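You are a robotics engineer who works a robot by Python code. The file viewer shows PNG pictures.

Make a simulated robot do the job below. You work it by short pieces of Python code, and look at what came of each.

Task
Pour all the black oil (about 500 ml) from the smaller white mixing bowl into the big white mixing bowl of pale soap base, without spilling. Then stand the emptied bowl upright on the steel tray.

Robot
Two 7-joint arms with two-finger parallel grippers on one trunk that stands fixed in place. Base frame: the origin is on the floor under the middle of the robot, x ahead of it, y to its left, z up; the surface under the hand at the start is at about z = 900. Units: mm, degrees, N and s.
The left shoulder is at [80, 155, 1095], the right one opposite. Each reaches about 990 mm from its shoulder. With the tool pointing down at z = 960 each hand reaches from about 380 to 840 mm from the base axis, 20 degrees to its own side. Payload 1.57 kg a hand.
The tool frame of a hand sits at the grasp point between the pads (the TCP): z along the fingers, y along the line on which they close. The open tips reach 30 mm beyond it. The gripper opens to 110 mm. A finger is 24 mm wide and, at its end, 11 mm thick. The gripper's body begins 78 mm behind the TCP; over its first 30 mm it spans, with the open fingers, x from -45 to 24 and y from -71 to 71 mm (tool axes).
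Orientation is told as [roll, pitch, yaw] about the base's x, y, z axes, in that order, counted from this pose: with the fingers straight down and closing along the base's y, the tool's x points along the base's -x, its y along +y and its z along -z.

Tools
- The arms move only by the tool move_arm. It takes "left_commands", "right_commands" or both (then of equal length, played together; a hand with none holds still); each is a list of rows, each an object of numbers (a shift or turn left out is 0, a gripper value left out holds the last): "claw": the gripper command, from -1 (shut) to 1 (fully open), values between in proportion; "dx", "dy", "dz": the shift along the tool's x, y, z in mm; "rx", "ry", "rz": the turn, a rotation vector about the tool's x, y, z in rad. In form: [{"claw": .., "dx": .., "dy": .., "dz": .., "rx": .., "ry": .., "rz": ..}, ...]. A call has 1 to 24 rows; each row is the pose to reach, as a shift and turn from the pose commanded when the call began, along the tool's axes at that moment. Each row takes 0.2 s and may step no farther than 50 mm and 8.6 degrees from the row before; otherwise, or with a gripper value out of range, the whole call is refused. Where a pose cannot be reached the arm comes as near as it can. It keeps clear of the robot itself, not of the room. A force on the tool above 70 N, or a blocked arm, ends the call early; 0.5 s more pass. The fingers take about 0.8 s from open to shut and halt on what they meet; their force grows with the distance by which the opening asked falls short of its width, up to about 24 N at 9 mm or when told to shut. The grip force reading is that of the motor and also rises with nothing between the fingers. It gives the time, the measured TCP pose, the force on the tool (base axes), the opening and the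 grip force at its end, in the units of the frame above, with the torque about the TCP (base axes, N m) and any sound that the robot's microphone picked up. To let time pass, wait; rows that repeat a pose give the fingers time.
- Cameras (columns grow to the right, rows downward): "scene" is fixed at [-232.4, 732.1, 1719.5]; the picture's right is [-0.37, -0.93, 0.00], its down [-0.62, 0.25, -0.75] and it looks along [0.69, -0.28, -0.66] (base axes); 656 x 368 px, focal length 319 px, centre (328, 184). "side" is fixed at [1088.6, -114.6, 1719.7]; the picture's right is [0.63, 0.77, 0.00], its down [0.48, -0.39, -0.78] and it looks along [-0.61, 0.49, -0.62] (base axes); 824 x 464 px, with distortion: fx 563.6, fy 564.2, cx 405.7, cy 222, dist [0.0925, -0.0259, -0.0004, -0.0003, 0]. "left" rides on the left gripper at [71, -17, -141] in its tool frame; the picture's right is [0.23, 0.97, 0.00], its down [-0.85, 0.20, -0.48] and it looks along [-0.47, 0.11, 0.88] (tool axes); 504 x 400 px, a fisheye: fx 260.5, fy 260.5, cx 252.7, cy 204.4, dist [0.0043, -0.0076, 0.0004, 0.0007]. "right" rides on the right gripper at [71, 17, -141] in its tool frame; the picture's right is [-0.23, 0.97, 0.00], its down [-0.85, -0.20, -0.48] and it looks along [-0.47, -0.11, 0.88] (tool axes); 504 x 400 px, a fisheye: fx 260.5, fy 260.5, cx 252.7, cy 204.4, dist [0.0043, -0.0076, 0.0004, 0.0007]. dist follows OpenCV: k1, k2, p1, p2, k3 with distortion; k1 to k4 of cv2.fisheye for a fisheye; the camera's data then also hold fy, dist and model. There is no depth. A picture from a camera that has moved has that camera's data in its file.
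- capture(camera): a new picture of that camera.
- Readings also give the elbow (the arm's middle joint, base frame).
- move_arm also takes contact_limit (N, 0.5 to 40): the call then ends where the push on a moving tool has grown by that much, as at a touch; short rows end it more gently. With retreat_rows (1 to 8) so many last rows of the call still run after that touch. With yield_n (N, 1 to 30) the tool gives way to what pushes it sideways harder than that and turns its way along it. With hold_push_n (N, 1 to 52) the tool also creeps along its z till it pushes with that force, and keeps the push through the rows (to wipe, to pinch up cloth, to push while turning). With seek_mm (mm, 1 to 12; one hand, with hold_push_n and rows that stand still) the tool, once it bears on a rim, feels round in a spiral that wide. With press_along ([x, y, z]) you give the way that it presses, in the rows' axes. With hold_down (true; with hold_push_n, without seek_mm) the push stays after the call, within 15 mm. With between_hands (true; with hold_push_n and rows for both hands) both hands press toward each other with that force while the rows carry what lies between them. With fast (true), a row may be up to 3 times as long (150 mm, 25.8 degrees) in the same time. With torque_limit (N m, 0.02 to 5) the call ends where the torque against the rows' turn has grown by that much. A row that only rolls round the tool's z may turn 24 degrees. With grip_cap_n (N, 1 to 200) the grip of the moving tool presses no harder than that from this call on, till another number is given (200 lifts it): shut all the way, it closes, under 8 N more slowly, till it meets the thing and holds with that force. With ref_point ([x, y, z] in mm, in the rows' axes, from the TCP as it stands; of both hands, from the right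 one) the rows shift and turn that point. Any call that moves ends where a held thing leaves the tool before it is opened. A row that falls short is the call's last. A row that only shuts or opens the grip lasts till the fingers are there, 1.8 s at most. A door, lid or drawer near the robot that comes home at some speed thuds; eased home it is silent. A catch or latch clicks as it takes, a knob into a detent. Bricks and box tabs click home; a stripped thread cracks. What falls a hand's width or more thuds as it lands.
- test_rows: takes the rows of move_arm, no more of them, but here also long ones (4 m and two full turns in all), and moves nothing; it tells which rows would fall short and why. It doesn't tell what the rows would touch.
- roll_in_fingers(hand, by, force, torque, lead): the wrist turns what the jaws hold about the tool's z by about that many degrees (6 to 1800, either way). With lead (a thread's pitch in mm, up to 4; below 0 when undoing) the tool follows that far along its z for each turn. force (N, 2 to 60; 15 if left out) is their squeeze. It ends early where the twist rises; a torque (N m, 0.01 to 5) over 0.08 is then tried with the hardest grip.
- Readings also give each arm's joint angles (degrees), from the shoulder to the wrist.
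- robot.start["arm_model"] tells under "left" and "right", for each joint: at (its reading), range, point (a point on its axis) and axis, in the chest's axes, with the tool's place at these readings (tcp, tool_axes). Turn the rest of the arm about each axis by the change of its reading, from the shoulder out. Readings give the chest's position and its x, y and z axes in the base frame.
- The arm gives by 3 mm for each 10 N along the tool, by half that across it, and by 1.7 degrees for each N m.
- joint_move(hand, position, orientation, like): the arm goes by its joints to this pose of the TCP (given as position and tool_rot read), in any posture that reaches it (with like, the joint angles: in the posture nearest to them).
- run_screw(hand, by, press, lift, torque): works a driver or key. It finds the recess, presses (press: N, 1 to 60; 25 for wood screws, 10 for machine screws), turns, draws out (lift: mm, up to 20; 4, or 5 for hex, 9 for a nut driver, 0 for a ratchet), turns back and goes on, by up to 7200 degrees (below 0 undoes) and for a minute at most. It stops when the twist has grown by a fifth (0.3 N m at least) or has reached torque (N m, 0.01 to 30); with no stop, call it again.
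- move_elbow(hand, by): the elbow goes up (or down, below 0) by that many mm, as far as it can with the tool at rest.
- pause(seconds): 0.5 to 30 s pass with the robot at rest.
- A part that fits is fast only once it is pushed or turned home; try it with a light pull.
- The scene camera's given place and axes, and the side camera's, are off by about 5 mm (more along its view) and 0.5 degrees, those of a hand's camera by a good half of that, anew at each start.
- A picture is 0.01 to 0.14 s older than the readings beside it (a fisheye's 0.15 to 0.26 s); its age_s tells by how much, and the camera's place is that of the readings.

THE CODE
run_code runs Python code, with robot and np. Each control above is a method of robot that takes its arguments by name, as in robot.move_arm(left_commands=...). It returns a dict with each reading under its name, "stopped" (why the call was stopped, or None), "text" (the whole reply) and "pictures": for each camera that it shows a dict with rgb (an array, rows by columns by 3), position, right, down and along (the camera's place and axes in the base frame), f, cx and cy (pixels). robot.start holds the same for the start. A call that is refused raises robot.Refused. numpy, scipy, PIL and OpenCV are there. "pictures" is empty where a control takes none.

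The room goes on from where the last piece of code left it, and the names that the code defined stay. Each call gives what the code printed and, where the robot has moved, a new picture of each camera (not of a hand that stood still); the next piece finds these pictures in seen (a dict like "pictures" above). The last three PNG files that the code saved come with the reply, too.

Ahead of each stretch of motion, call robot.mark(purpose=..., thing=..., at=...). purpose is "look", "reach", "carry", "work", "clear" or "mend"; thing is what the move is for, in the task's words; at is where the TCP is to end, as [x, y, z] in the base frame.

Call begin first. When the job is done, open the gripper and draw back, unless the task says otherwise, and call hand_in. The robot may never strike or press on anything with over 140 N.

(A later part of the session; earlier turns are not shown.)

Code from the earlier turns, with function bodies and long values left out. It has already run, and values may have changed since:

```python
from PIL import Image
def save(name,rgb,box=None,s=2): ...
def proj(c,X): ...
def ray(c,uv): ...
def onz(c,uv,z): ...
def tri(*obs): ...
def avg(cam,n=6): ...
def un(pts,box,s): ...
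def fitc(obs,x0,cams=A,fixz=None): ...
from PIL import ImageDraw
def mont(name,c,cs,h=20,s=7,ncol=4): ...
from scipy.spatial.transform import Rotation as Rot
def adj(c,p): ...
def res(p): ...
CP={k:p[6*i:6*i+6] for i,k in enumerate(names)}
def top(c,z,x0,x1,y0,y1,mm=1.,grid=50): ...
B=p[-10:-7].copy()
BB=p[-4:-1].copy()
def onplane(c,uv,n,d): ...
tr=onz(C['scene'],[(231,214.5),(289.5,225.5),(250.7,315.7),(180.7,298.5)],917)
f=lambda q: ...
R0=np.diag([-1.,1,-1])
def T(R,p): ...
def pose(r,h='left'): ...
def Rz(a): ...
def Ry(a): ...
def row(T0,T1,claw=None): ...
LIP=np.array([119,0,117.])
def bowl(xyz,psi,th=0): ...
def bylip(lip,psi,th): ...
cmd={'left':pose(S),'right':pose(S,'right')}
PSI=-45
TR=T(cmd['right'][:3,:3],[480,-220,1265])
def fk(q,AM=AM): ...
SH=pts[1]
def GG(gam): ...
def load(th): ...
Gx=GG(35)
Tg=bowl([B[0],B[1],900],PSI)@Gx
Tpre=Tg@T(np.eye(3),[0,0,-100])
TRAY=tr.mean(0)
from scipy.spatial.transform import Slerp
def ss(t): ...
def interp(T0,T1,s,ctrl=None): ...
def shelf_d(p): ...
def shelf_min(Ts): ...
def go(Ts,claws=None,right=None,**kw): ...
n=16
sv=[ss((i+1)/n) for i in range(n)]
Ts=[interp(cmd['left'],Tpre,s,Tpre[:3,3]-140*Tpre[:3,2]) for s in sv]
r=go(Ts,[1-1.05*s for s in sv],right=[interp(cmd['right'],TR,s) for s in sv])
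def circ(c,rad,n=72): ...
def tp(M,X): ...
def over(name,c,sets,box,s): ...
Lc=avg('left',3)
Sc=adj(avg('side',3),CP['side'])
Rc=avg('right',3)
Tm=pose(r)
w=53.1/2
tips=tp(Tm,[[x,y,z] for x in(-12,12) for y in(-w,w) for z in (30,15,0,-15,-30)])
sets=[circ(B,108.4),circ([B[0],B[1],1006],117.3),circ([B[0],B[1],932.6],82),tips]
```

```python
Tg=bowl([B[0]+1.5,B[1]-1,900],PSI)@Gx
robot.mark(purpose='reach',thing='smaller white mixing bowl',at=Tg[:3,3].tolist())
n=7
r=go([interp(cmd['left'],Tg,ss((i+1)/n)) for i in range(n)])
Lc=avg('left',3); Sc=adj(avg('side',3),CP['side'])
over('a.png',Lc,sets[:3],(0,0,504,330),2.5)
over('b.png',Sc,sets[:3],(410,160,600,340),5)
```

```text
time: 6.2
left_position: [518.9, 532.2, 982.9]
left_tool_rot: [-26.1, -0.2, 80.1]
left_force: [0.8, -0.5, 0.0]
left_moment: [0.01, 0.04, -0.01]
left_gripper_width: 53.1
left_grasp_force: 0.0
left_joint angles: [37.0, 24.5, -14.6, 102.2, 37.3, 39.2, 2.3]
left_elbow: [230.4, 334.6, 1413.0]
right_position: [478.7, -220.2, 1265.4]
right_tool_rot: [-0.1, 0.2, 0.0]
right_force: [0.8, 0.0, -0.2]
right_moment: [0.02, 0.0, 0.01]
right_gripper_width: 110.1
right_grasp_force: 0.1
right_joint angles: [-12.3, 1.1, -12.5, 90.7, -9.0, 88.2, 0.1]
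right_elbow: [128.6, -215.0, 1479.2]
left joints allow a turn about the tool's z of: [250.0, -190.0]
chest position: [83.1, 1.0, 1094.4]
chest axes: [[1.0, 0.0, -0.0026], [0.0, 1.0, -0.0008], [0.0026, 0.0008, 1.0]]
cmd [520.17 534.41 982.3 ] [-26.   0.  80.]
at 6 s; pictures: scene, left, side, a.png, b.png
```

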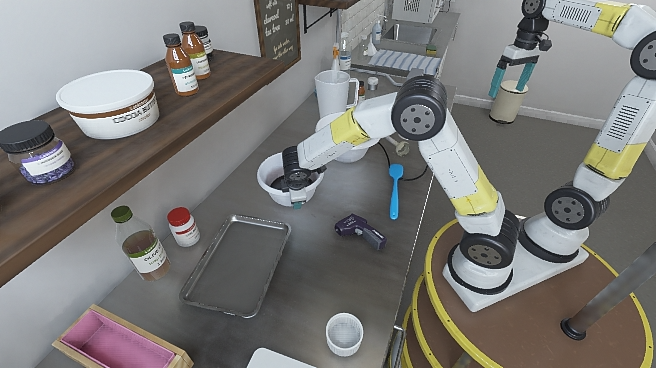

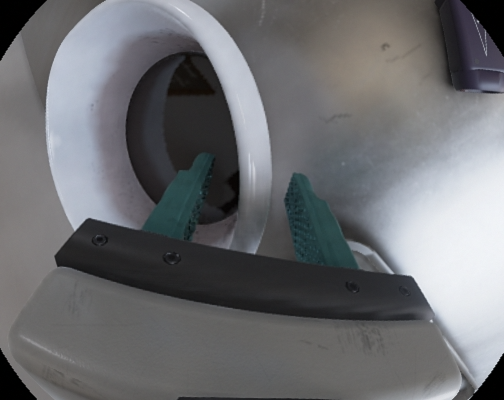

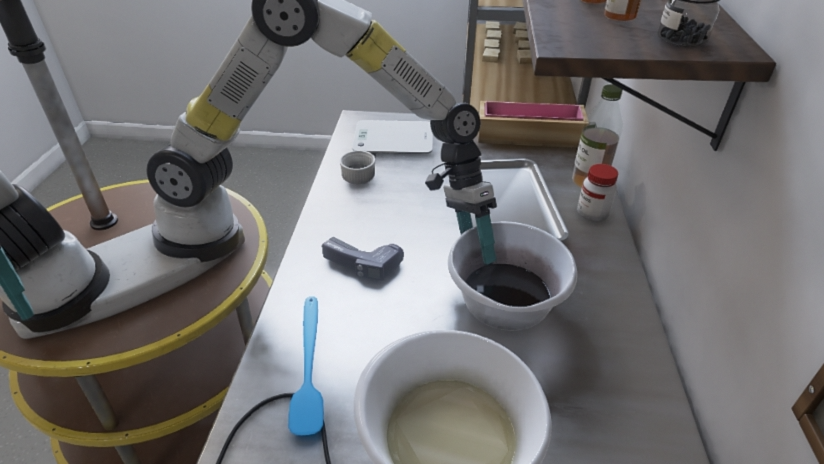

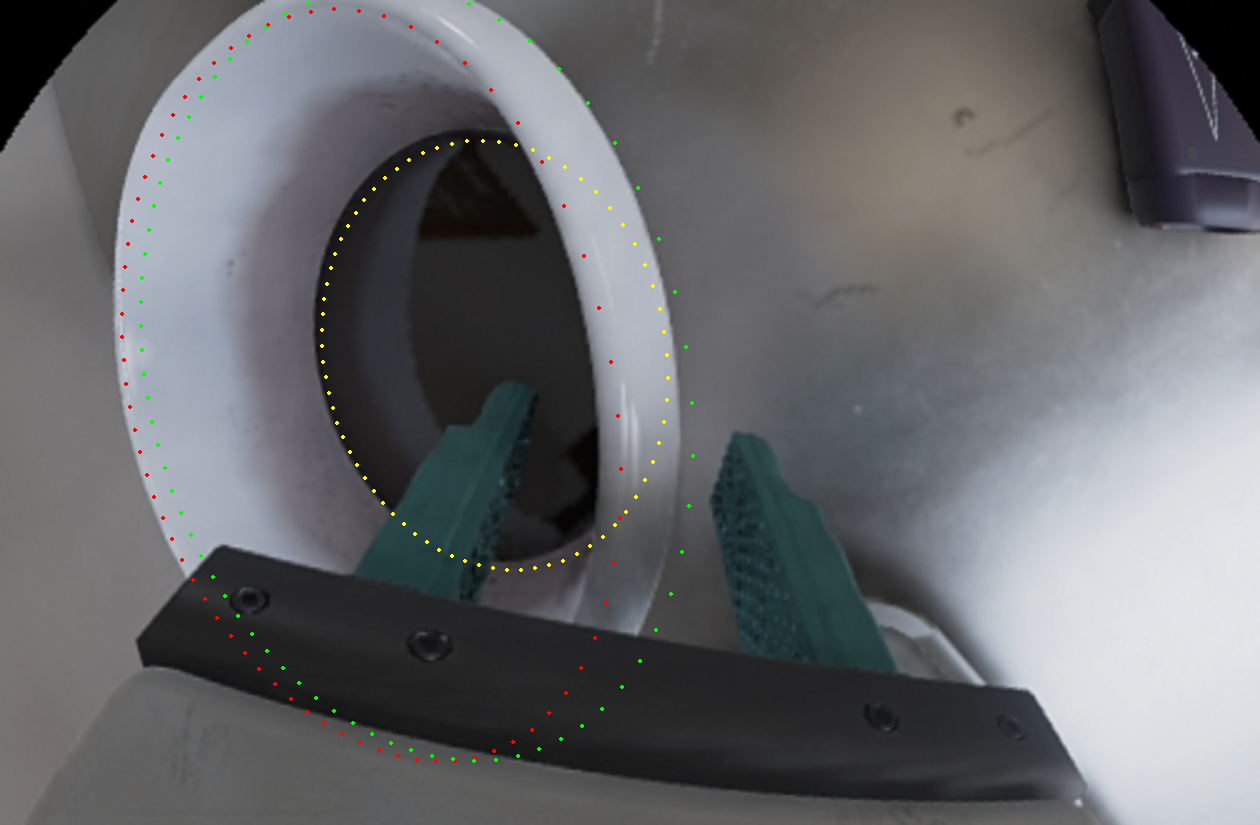

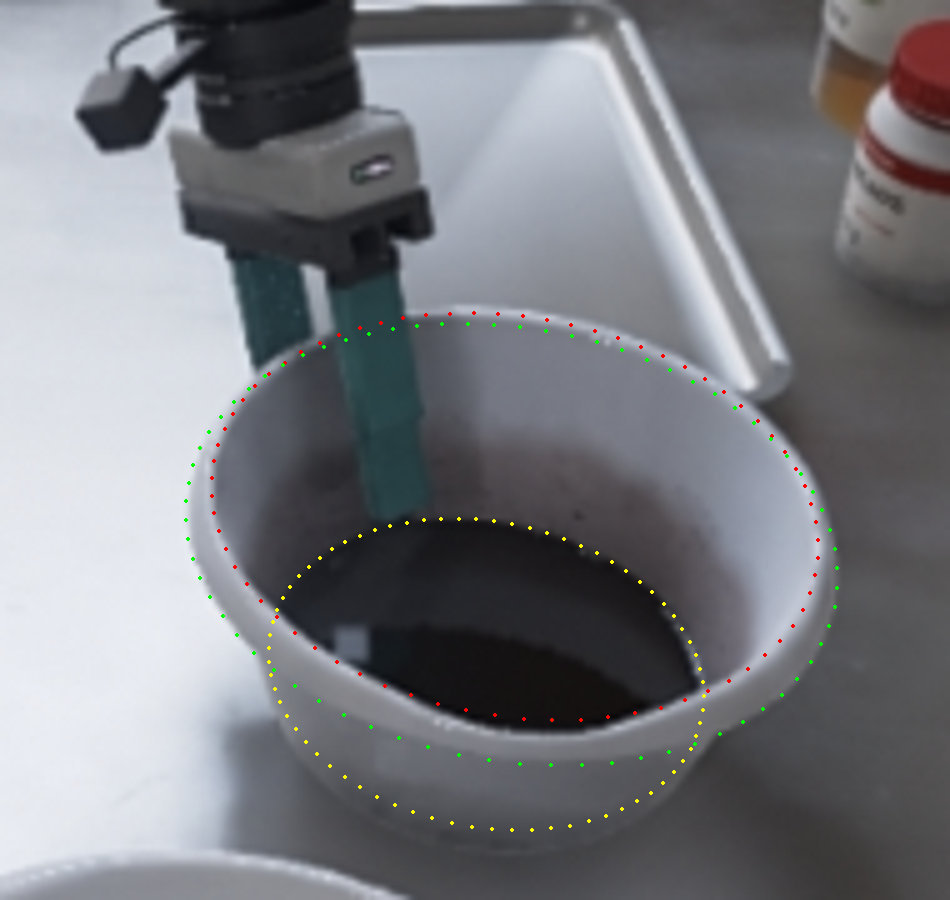

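```python
Tg2=Tg@T(np.eye(3),[0,-1.5,0])
r=go([Tg2]*5,[-.35,-.6,-.75,-.9,-1])
Lc=avg('left',3); Sc=adj(avg('side',3),CP['side']); L_grip=Lc; T_grip=pose(r)
over('a.png',Lc,sets[:3],(0,0,504,330),2.5)
over('b.png',Sc,sets[:3],(410,160,600,340),5)
```

```text
time: 7.9
left_position: [520.3, 532.9, 982.5]
left_tool_rot: [-25.8, 0.3, 80.4]
left_force: [-2.1, 1.9, 0.0]
left_mean force: [-0.59, 0.96, 0.12]
left_moment: [-0.19, -0.04, 0.03]
left_gripper_width: 17.0
left_grasp_force: 23.9
left_joint angles: [36.7, 24.8, -14.9, 101.6, 36.9, 39.7, 3.2]
left_elbow: [230.4, 334.9, 1411.6]
right_position: [478.7, -220.1, 1265.5]
right_tool_rot: [-0.1, 0.2, 0.0]
right_force: [0.0, -0.5, 0.0]
right_mean force: [0.06, 0.16, 0.14]
right_moment: [0.02, 0.01, -0.02]
right_gripper_width: 110.1
right_grasp_force: 0.0
right_joint angles: [-12.3, 1.1, -12.5, 90.6, -9.0, 88.2, 0.1]
right_elbow: [128.6, -215.0, 1479.2]
left joints allow a turn about the tool's z of: [250.0, -190.0]
chest position: [83.0, 1.2, 1094.4]
chest axes: [[1.0, 0.0001, -0.0025], [-0.0001, 1.0, -0.0009], [0.0025, 0.0009, 1.0]]
cmd [521.5  534.18 982.96] [-26.   0.  80.]
at 8 s; pictures: scene, left, side, a.png, b.png
```

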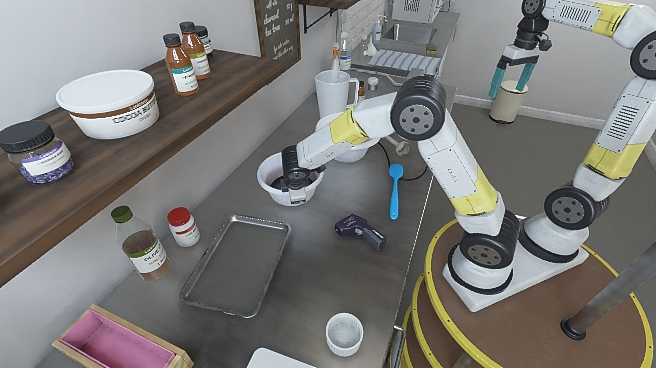

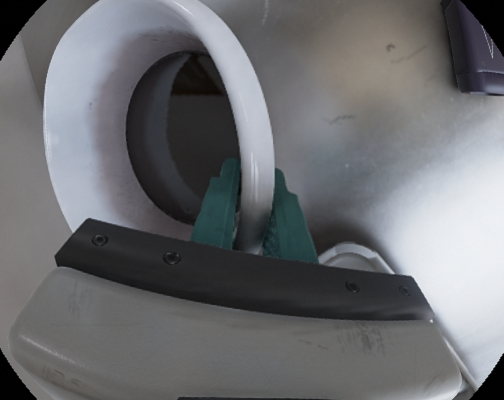

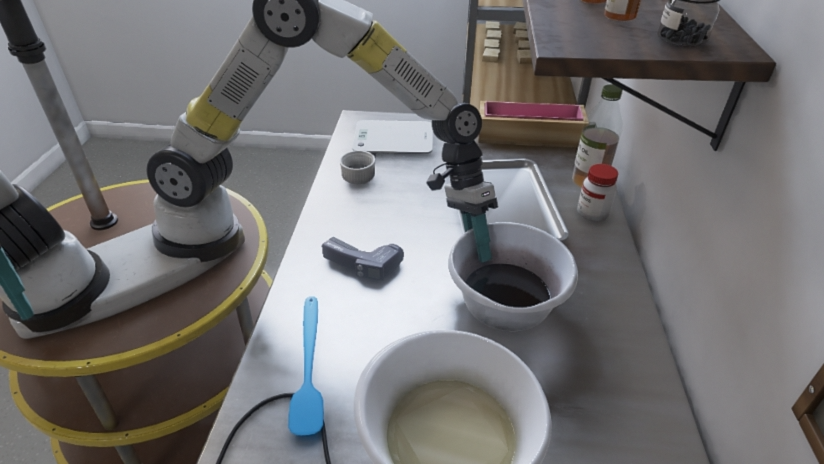

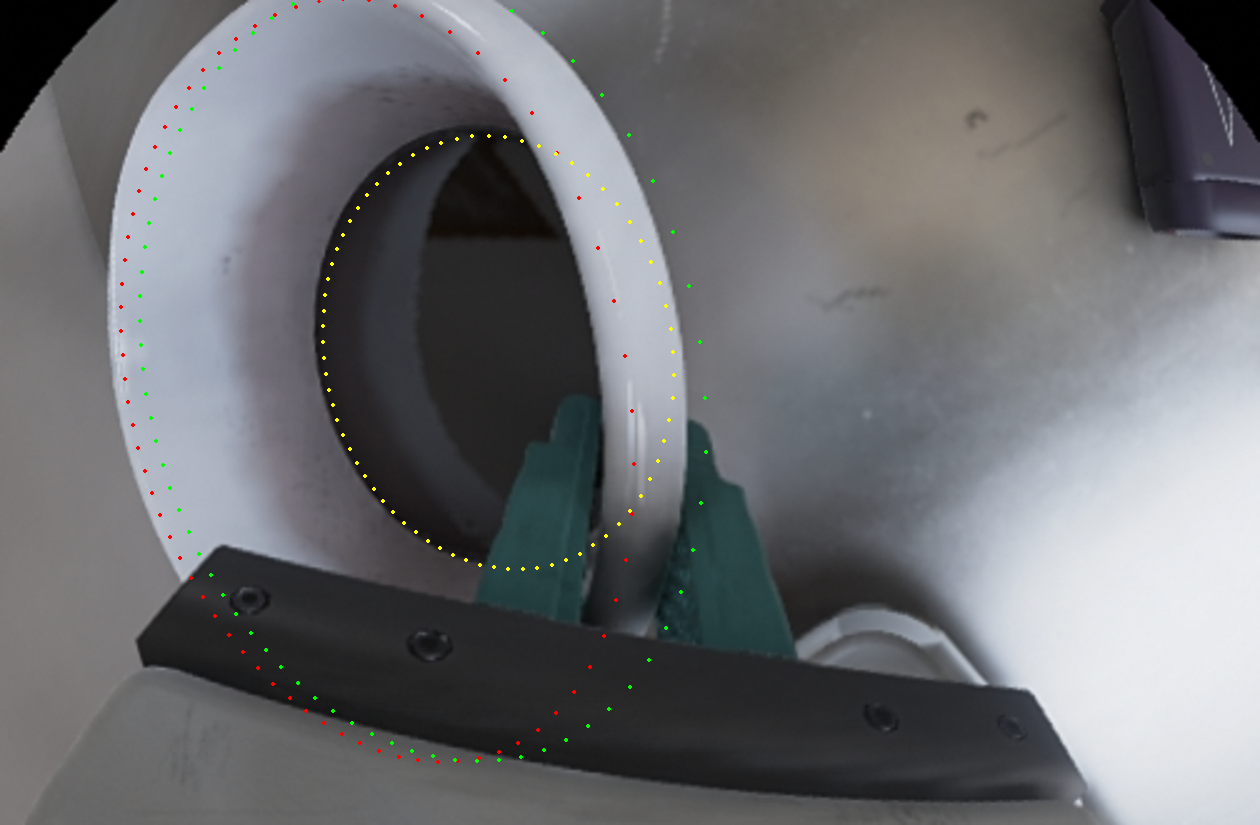

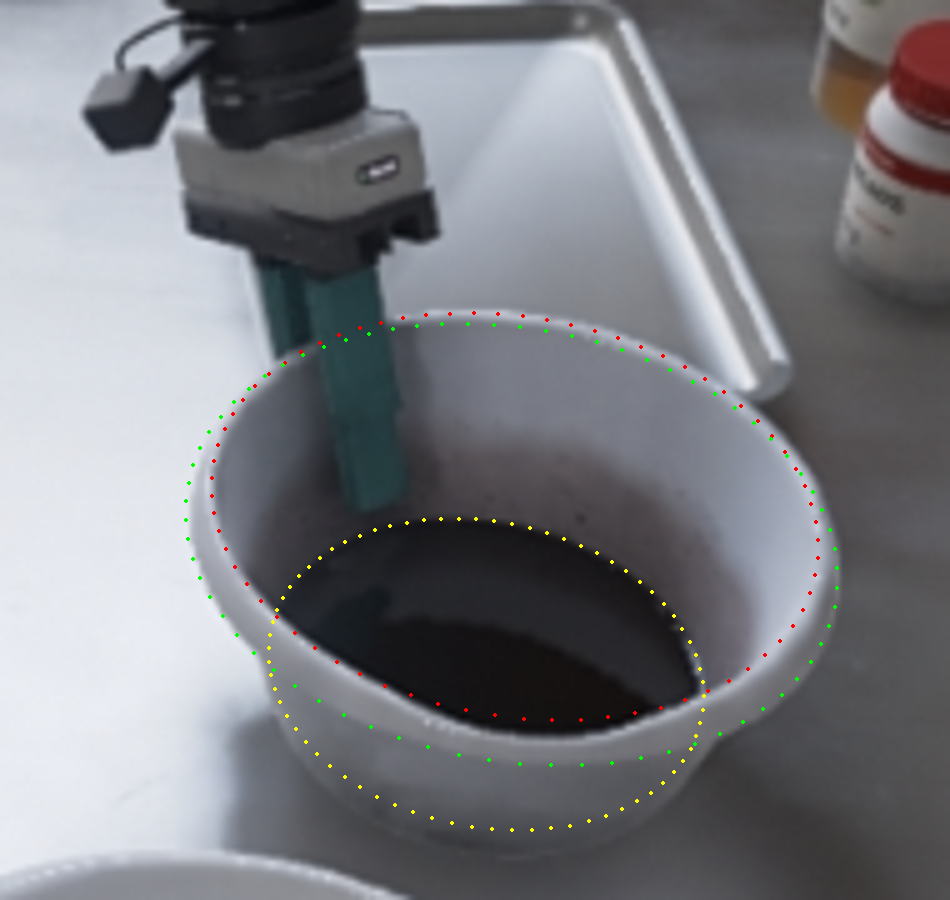

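```python
Bw0=bowl([B[0]+2.5,B[1]-1.5,900],PSI)
Gm=np.linalg.inv(Bw0)@T_grip      # measured tool pose in the bowl frame
Tl=T(np.eye(3),[0,0,50])@Tg2
robot.mark(purpose='carry',thing='smaller white mixing bowl',at=Tl[:3,3].tolist())
n=6
r=go([interp(cmd['left'],Tl,ss((i+1)/n)) for i in range(n)])
bs=[circ([0,0,118.4],108.4),circ([0,0,106],117.3),circ([0,0,32.6],82),LIP[None]]
def chk(r,box=(380,60,640,360),s=3.5):
    global Lc,Sc
    Lc=avg('left',1); Sc=adj(avg('side',1),CP['side'])
    Bw=pose(r)@np.linalg.inv(Gm)
    over('a.png',Lc,[tp(Bw,x) for x in bs],(0,0,504,330),2.5)
    over('b.png',Sc,[tp(Bw,x) for x in bs],box,s)
chk(r)
```

```text
time: 10.2
left_position: [518.9, 533.9, 1034.5]
left_tool_rot: [-25.8, -0.2, 80.1]
left_force: [-0.1, -0.1, -6.6]
left_moment: [0.11, 0.59, -0.01]
left_gripper_width: 17.1
left_grasp_force: 23.9
left_joint angles: [34.3, 20.7, -17.2, 99.0, 32.3, 45.0, 8.8]
left_elbow: [217.4, 317.8, 1425.1]
right_position: [478.8, -220.0, 1265.5]
right_tool_rot: [-0.1, 0.2, 0.0]
right_force: [-0.5, -0.5, 0.3]
right_moment: [0.01, -0.01, 0.02]
right_gripper_width: 110.1
right_grasp_force: 0.0
right_joint angles: [-12.3, 1.1, -12.5, 90.7, -9.0, 88.2, 0.1]
right_elbow: [128.6, -215.0, 1479.2]
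left joints allow a turn about the tool's z of: [250.0, -180.0]
chest position: [84.4, 1.2, 1093.8]
chest axes: [[1.0, 0.0, -0.0028], [0.0, 1.0, -0.0009], [0.0028, 0.0009, 1.0]]
cmd [ 521.5   534.18 1032.96] [-26.   0.  80.]
at 10 s; pictures: scene, left, side, a.png, b.png
```

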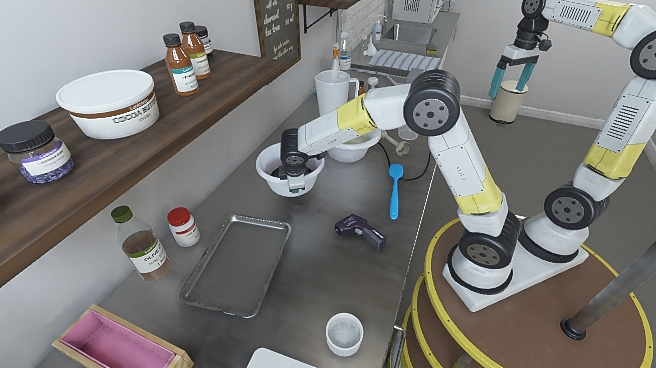

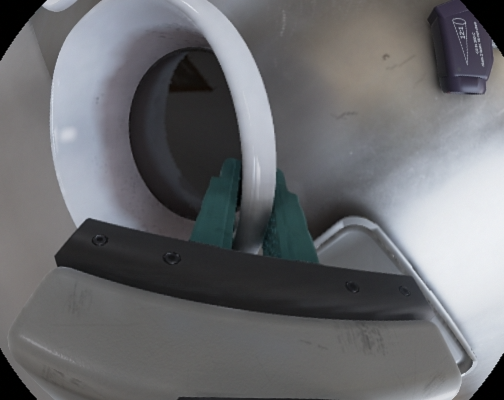

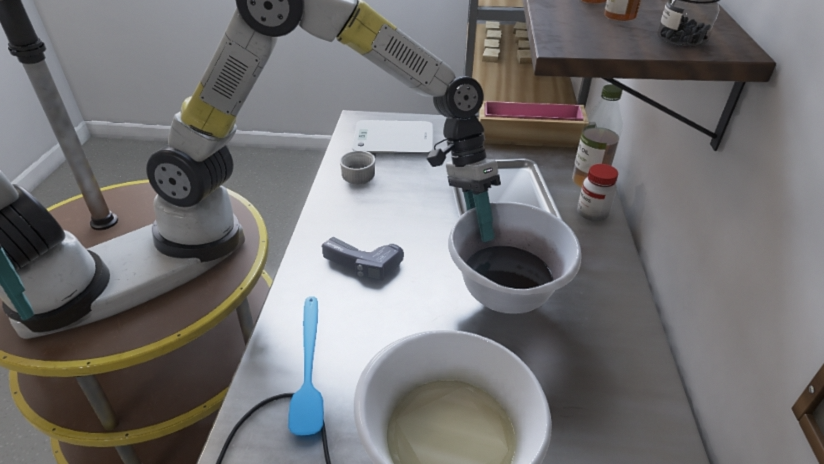

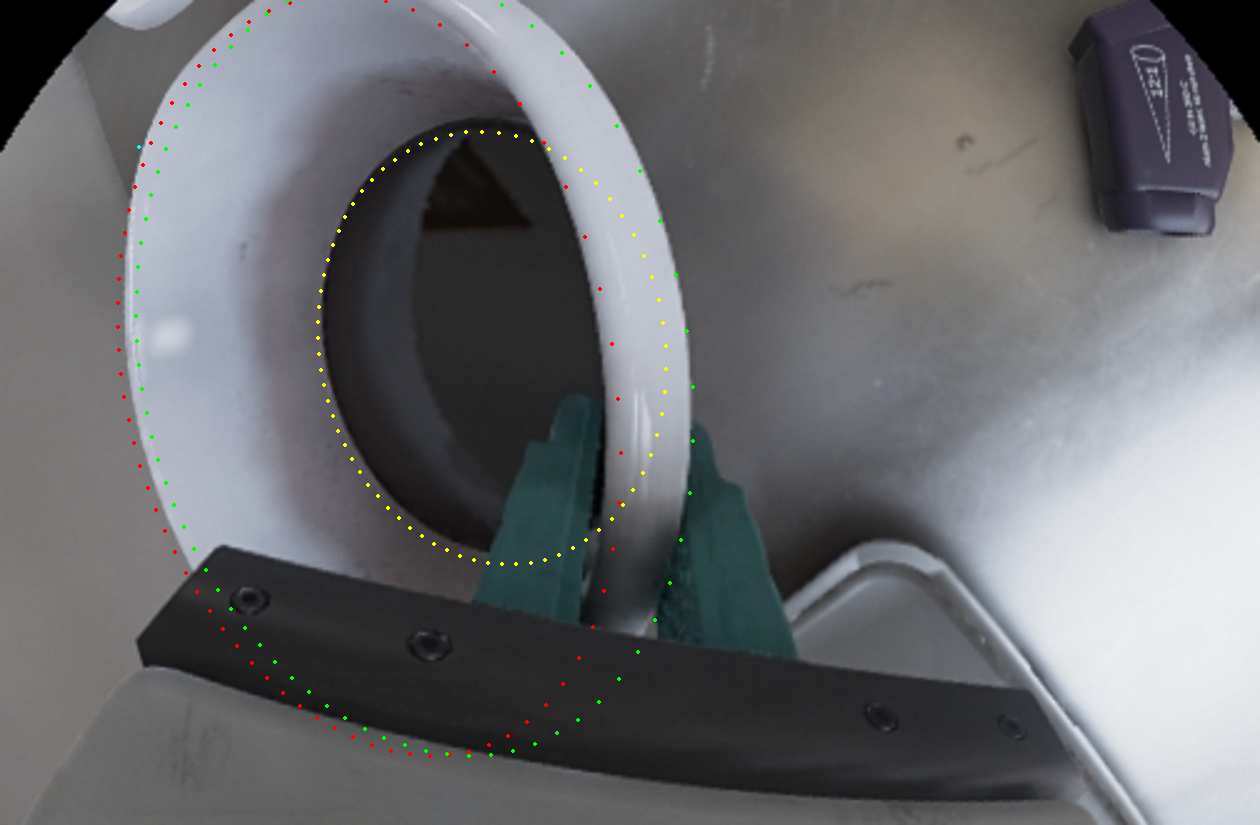

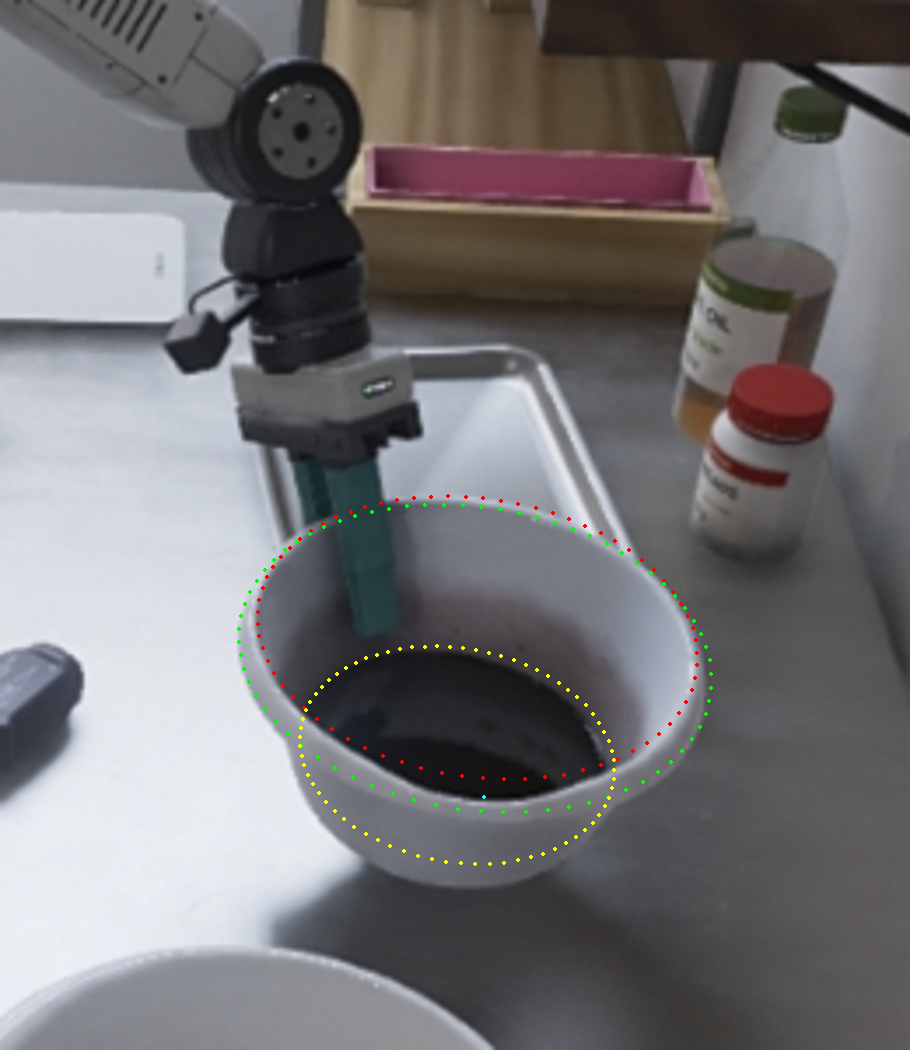

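```python
from scipy.spatial import cKDTree
Gm0=Gm.copy()
def sag(deg):
    R=Rot.from_euler('x',-deg,degrees=True).as_matrix(); pv=np.array([0,0,-32.])
    return np.linalg.inv(T(R,pv-R@pv)@np.linalg.inv(Gm0))
Gm=sag(1.8)
print((pose(r)@np.linalg.inv(Gm)))
zz=np.arange(0,119,3.); ro=np.interp(zz,[0,10,20,30,115],[64,75,81,85,107])
small=np.vstack([circ([0,0,z],q,120) for z,q in zip(zz,ro)]+[circ([0,0,106],118,120),circ([0,0,116],116,120),circ([0,0,0],40),[[124,0,108],[123,15,108],[123,-15,108],[121,0,117]]])
zz=np.arange(900,1030,4.)
bigc=np.vstack([circ([*BB[:2],z],np.interp(z,[900,920,958,1030],[70,86,95,122]),180) for z in zz]+[circ([*BB[:2],1034],126,240),circ([*BB[:2],1030],133,240),circ([*BB[:2],1019],137,240)])
kd=cKDTree(bigc)
def clr(Bw): return kd.query(tp(Bw,small))[0].min()
psi=-80; s_=Rz(psi)[:,0]
for off in [70,60,50,40]:
    o=[]
    for th in [20,25,30,35,40,50,60,70,80,90,100,110]:
        z=1160
        while clr(bylip(np.r_[(BB-off*s_)[:2],z],psi,th))>18 and z>1000: z-=2
        o.append((th,z))
    print(off,o)
```

```text
[[  0.7    0.71   0.03 612.24]
 [ -0.71   0.7   -0.01 518.82]
 [ -0.03  -0.01   1.   948.54]
 [  0.     0.     0.     1.  ]]
70 [(20, 1126), (25, 1114), (30, 1102), (35, 1092), (40, 1082), (50, 1068), (60, 1056), (70, 1046), (80, 1036), (90, 1026), (100, 1014), (110, 1002)]
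60 [(20, 1132), (25, 1120), (30, 1110), (35, 1100), (40, 1090), (50, 1072), (60, 1058), (70, 1046), (80, 1034), (90, 1022), (100, 1010), (110, 1000)]
50 [(20, 1138), (25, 1126), (30, 1116), (35, 1106), (40, 1094), (50, 1076), (60, 1062), (70, 1048), (80, 1034), (90, 1020), (100, 1006), (110, 1000)]
40 [(20, 1142), (25, 1130), (30, 1120), (35, 1110), (40, 1100), (50, 1080), (60, 1064), (70, 1048), (80, 1034), (90, 1018), (100, 1002), (110, 1000)]
at 10 s; pictures: none, as the robot has not moved
```

```python
from scipy.interpolate import PchipInterpolator as PC
zf=PC([26,40,50,60,80,110],[1124,1097,1080,1067,1052,1048])
def pourB(th):
    psi=np.interp(th,[26,105],[-64,-78]); off=np.interp(th,[26,80],[58,45])
    return bylip(np.r_[(BB-off*Rz(-68)[:,0])[:2],float(zf(th))],psi,th)
Bnow=cmd['left']@np.linalg.inv(Gm); Bp=pourB(26)
def mj(t): return t**3*(10-15*t+6*t*t)
n=16
Bs=[interp(Bnow,Bp,mj((i+1)/n),[625,480,1045]) for i in range(n)]
for b in Bs:
    x=b@Gm; print(b[:3,3],round(clr(b)),round(shelf_min([x])),x[:3,3]-243*x[:3,2])
ths=[26,35,45,55,65,75,85,95,105,110]
for th in ths:
    b=pourB(th);x=b@Gm; w=x[:3,3]-243*x[:3,2]; print(th,round(clr(b)),round(shelf_min([x])),w,np.linalg.norm(w-SH).round())
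print(robot.test_rows(left_commands=[row(cmd['left'],b@Gm) for b in Bs[3::3]+[pourB(t) for t in ths]])['text'])
```

```text
[615.1  518.42 947.76] 79 164 [ 416.83  552.4  1251.93]
[615.39 517.35 950.45] 78 161 [ 418.27  550.71 1255.43]
[616.13 514.78 956.68] 76 155 [ 421.75  546.62 1263.58]
[617.59 510.38 966.78] 72 146 [ 427.78  539.57 1276.79]
[620.08 504.03 980.17] 69 135 [ 436.64  529.28 1294.33]
[623.9  495.78 995.66] 67 124 [ 448.36  515.76 1314.68]
[ 629.26  485.89 1011.78] 66 116 [ 462.66  499.36 1335.89]
[ 636.14  474.82 1027.08] 57 111 [ 478.95  480.79 1356.08]
[ 644.21  463.18 1040.46] 48 110 [ 496.27  461.12 1373.77]
[ 652.87  451.76 1051.26] 39 112 [ 513.43  441.69 1388.07]
[ 661.32  441.36 1059.32] 32 108 [ 529.14  423.94 1398.75]
[ 668.69  432.73 1064.86] 27 106 [ 542.22  409.19 1406.09]
[ 674.28  426.41 1068.3 ] 24 108 [ 551.83  398.38 1410.65]
[ 677.76  422.57 1070.15] 22 110 [ 557.67  391.81 1413.11]
[ 679.25  420.94 1070.89] 21 111 [ 560.16  389.01 1414.09]
[ 679.49  420.67 1071.01] 21 111 [ 560.56  388.56 1414.24]
26 21 111 [ 560.56  388.56 1414.24] 622.0
35 21 132 [ 584.19  348.36 1421.29] 631.0
45 21 162 [ 609.24  298.84 1421.61] 638.0
55 21 191 [ 632.01  245.75 1414.74] 644.0
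65 25 227 [ 651.66  190.87 1401.91] 650.0
75 31 267 [ 667.55  136.07 1381.5 ] 654.0
85 41 307 [ 678.8    84.35 1355.95] 657.0
95 52 347 [ 685.26   37.6  1322.58] 657.0
105 53 387 [ 687.44   -3.57 1281.69] 655.0
110 54 408 [ 691.47  -22.55 1258.86] 657.0
every row is in reach
at 10 s; pictures: scene, side
```

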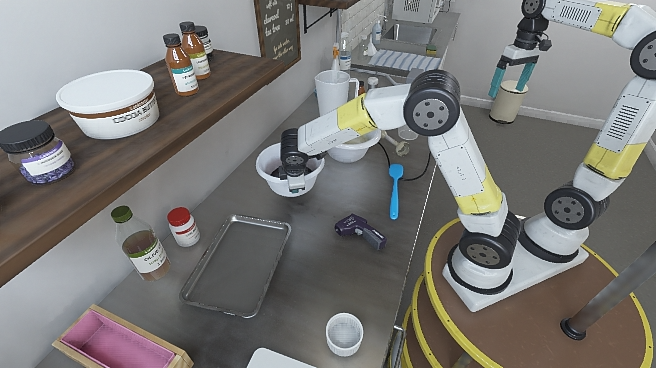

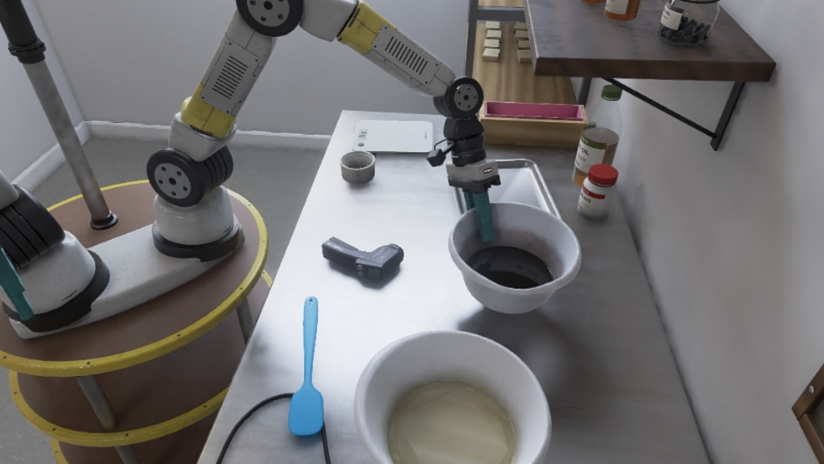

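```python
n=18
Bs=[interp(Bnow,Bp,mj((i+1)/n),[620,475,1045]) for i in range(n)]
robot.mark(purpose='carry',thing='smaller white mixing bowl',at=(Bp@Gm)[:3,3].tolist())
r=go([b@Gm for b in Bs])
chk(r,(330,100,650,464),3)
```

```text
time: 14.6
left_position: [611.0, 427.0, 1178.7]
left_tool_rot: [-6.0, -14.7, 58.9]
left_force: [-0.1, -0.2, -6.8]
left_moment: [0.27, 0.54, -0.02]
left_gripper_width: 17.1
left_grasp_force: 24.3
left_joint angles: [6.3, 18.4, -19.2, 80.1, -6.2, 63.1, 35.4]
left_elbow: [234.8, 241.4, 1447.7]
right_position: [478.8, -220.5, 1265.4]
right_tool_rot: [-0.1, 0.2, 0.0]
right_force: [0.4, -0.2, 0.0]
right_moment: [-0.05, -0.02, -0.03]
right_gripper_width: 110.1
right_grasp_force: 0.1
right_joint angles: [-12.3, 1.0, -12.5, 90.7, -9.0, 88.2, 0.1]
right_elbow: [125.5, -217.3, 1481.4]
left joints allow a turn about the tool's z of: [220.0, -180.0]
chest position: [84.7, 0.7, 1093.8]
chest axes: [[1.0, 0.0, -0.0031], [0.0, 1.0, -0.0005], [0.0031, 0.0005, 1.0]]
cmd [ 613.38  426.93 1180.18] [ -5.95 -14.43  58.68]
at 15 s; pictures: scene, left, side, a.png, b.png
```

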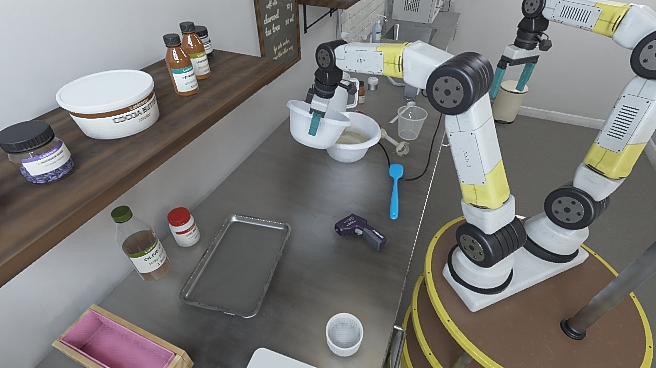

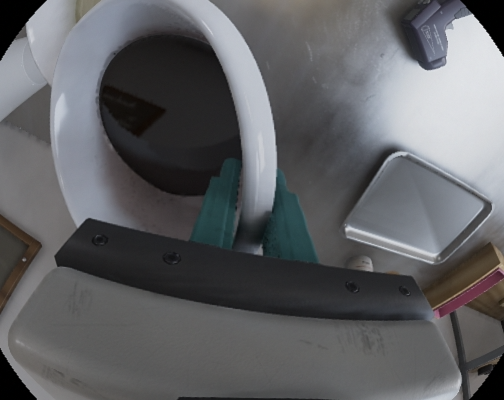

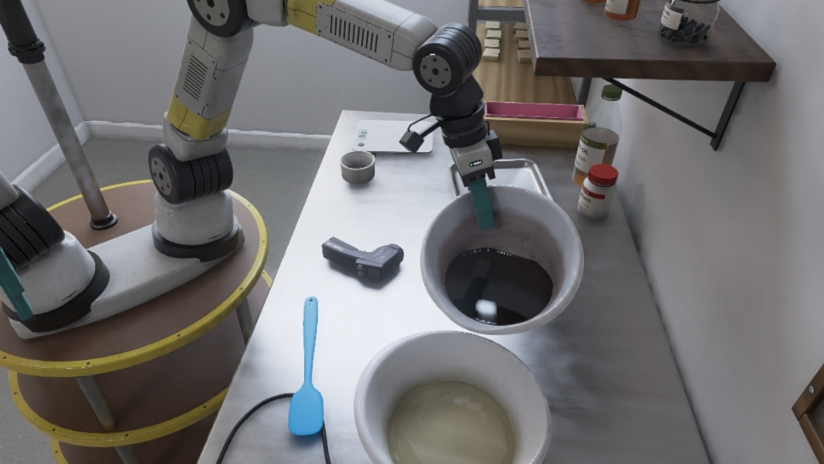

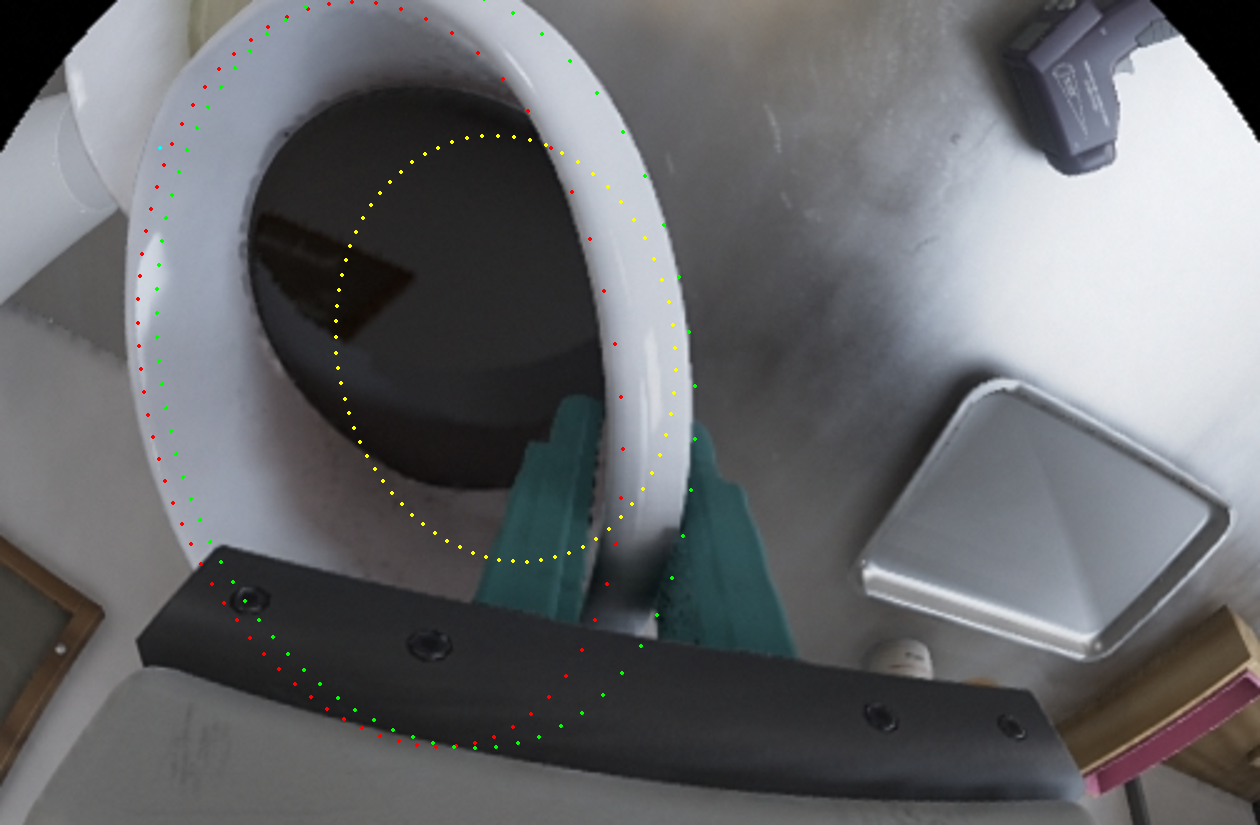

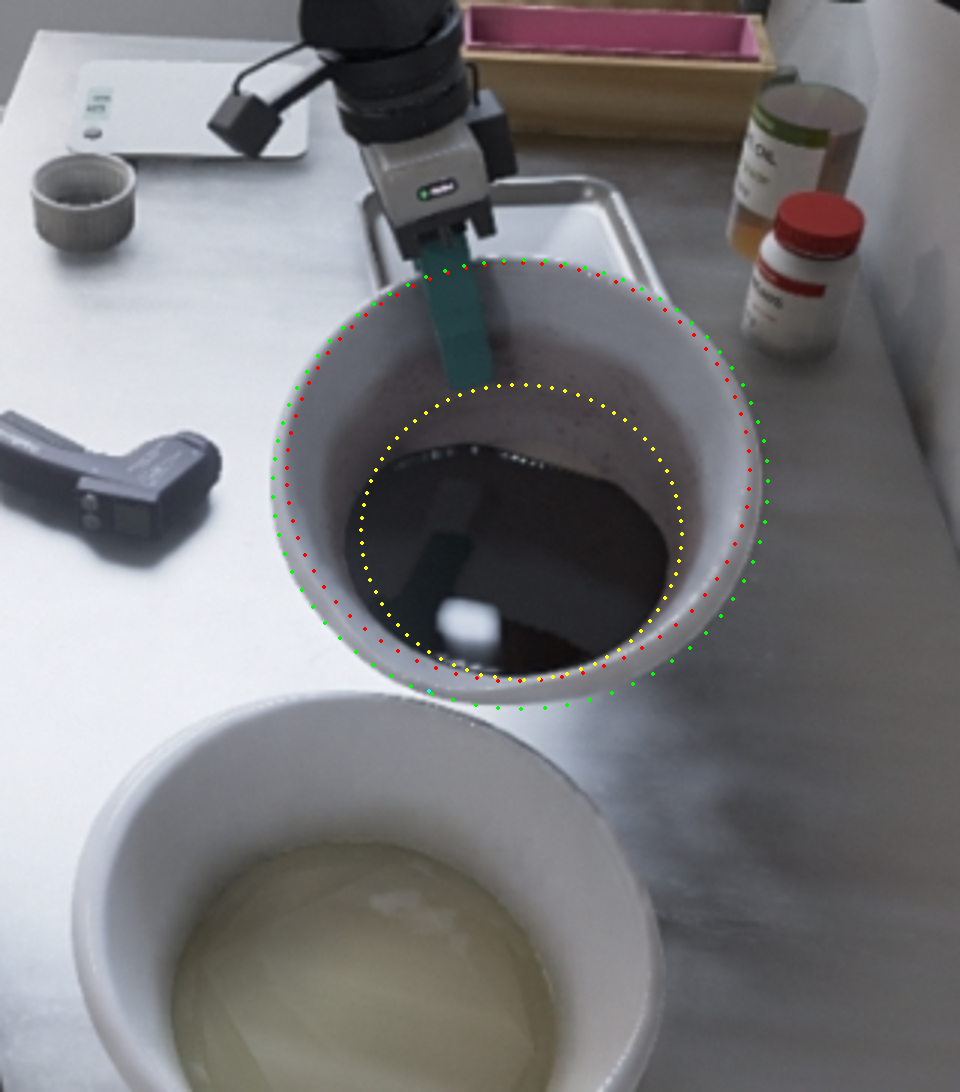

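```python
thf=PC([0,.4,1.8,4.8,7.5,9.6,12.0,12.6],[26,27.5,38,50,63,78,103,105])
tt=np.arange(1,64)*.2; TH=thf(tt)
robot.mark(purpose='work',thing='black oil into the big white mixing bowl',at=(pourB(105)@Gm)[:3,3].tolist())
shots=[]
for a,b in [(0,24),(24,48),(48,63)]:
    r=go([pourB(t)@Gm for t in TH[a:b]])
    shots.append(r['pictures'])
    if r['stopped'] or abs(r['left_gripper_width']-17)>3 or np.linalg.norm(np.array(r['left_position'])-cmd['left'][:3,3])>15: break
Image.fromarray(np.hstack([s['side']['rgb'][:,280:650] for s in shots])).save('c.png')
chk(r,(250,100,650,464),3)
```

```text
time: 19.9
left_position: [639.0, 393.4, 1210.5]
left_tool_rot: [16.3, -26.1, 46.3]
left_force: [0.5, -0.7, -6.1]
left_moment: [0.15, 0.4, 0.04]
left_gripper_width: 17.1
left_grasp_force: 24.4
left_joint angles: [-8.6, 24.1, -23.0, 74.2, -29.4, 71.2, 45.0]
left_elbow: [274.1, 195.3, 1437.3]
right_position: [478.8, -220.8, 1265.3]
right_tool_rot: [-0.1, 0.2, 0.0]
right_force: [0.0, 0.4, 0.4]
right_moment: [-0.01, 0.01, -0.01]
right_gripper_width: 110.1
right_grasp_force: 0.0
right_joint angles: [-12.4, 1.0, -12.5, 90.7, -9.0, 88.2, 0.1]
right_elbow: [125.5, -217.3, 1481.4]
left joints allow a turn about the tool's z of: [230.0, -180.0]
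chest position: [84.3, -0.1, 1094.0]
chest axes: [[1.0, 0.0, -0.0032], [0.0, 1.0, -0.0003], [0.0032, 0.0003, 1.0]]
cmd [ 641.58  394.5  1209.76] [ 16.47 -26.13  46.53]
time: 25.9
left_position: [676.3, 320.7, 1239.9]
left_tool_rot: [47.8, -34.6, 25.4]
left_force: [0.1, -1.1, -1.7]
left_moment: [0.0, 0.16, -0.03]
left_gripper_width: 15.6
left_grasp_force: 22.6
left_joint angles: [-24.1, 34.6, -28.0, 70.3, -50.9, 81.3, 51.2]
left_elbow: [315.0, 121.0, 1410.5]
right_position: [478.3, -222.0, 1264.8]
right_tool_rot: [0.0, 0.2, 0.0]
right_force: [-0.6, 0.2, 0.3]
right_moment: [0.0, -0.06, -0.02]
right_gripper_width: 110.1
right_grasp_force: 0.1
right_joint angles: [-12.4, 1.0, -12.5, 90.7, -9.0, 88.2, 0.1]
right_elbow: [125.5, -217.3, 1481.4]
left joints allow a turn about the tool's z of: [230.0, -180.0]
chest position: [84.3, -0.6, 1094.0]
chest axes: [[1.0, 0.0, -0.0032], [0.0, 1.0, 0.0002], [0.0032, -0.0002, 1.0]]
cmd [ 677.79  321.76 1239.18] [ 47.59 -34.44  25.54]
time: 29.5
left_position: [700.3, 235.9, 1247.9]
left_tool_rot: [80.7, -33.9, 1.7]
left_force: [-0.8, -0.8, -1.8]
left_moment: [-0.09, 0.06, 0.0]
left_gripper_width: 15.2
left_grasp_force: 22.3
left_joint angles: [-35.1, 46.8, -33.2, 70.2, -66.7, 88.9, 53.9]
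left_elbow: [343.0, 33.1, 1362.7]
right_position: [478.3, -222.5, 1264.6]
right_tool_rot: [0.0, 0.2, 0.0]
right_force: [-0.8, 0.7, -0.2]
right_moment: [0.01, 0.01, -0.02]
right_gripper_width: 110.1
right_grasp_force: 0.0
right_joint angles: [-12.4, 1.0, -12.5, 90.7, -9.0, 88.2, 0.1]
right_elbow: [125.5, -217.3, 1481.4]
left joints allow a turn about the tool's z of: [230.0, -120.0]
chest position: [83.6, 0.4, 1095.2]
chest axes: [[1.0, 0.0, -0.0033], [0.0, 1.0, 0.0006], [0.0033, -0.0006, 1.0]]
cmd [ 702.11  236.66 1248.16] [ 80.4  -34.12   1.92]
Traceback (most recent call last):
  File "code19", line 10, in <module>
    Image.fromarray(np.hstack([s['side']['rgb'][:,280:650] for s in shots])).save('c.png')
                               ~^^^^^^^^
KeyError: 'side'
at 30 s; pictures: scene, left, side
```

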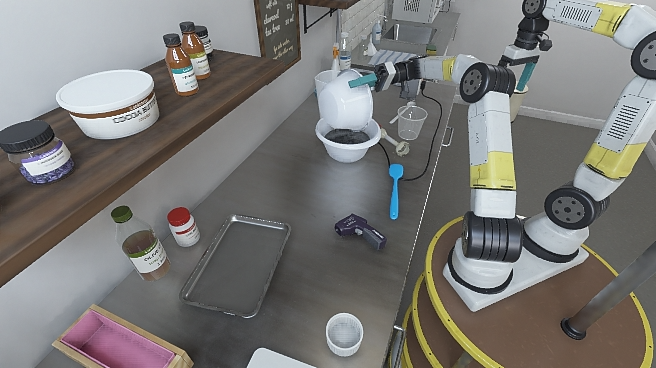

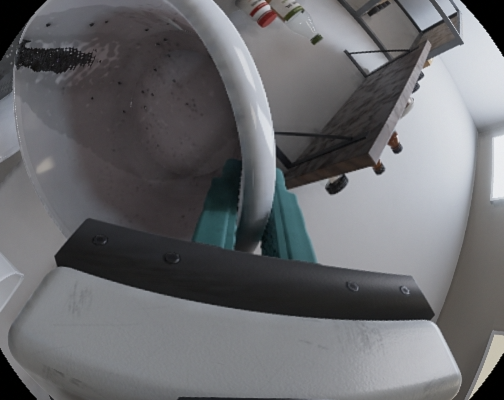

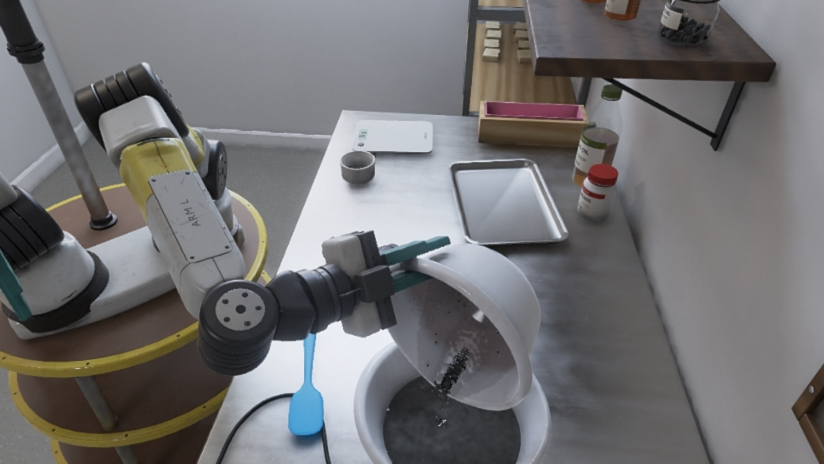

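```python
r2=robot.pause(seconds=4); print(r2['text'])
chk(r2,(300,200,620,464),3.5)
```

```text
time: 37.6
left_position: [700.2, 236.0, 1248.1]
left_tool_rot: [80.7, -33.9, 1.8]
left_force: [-0.5, -0.6, -1.9]
left_mean force: [-0.13, -0.02, -2.17]
left_moment: [-0.07, 0.11, 0.0]
left_gripper_width: 15.2
left_grasp_force: 22.3
left_joint angles: [-35.1, 46.8, -33.2, 70.2, -66.7, 88.9, 53.9]
left_elbow: [344.0, 34.0, 1364.5]
right_position: [478.3, -222.5, 1264.7]
right_tool_rot: [0.0, 0.2, 0.0]
right_force: [0.0, -0.1, 0.0]
right_mean force: [-0.01, -0.06, 0.07]
right_moment: [-0.03, -0.05, -0.01]
right_gripper_width: 110.1
right_grasp_force: 0.1
right_joint angles: [-12.4, 1.0, -12.5, 90.7, -9.0, 88.2, 0.1]
right_elbow: [125.5, -217.3, 1481.4]
chest position: [83.6, 0.4, 1095.2]
chest axes: [[1.0, 0.0, -0.0033], [0.0, 1.0, 0.0006], [0.0033, -0.0006, 1.0]]
at 39 s; pictures: scene, side, a.png, b.png
```

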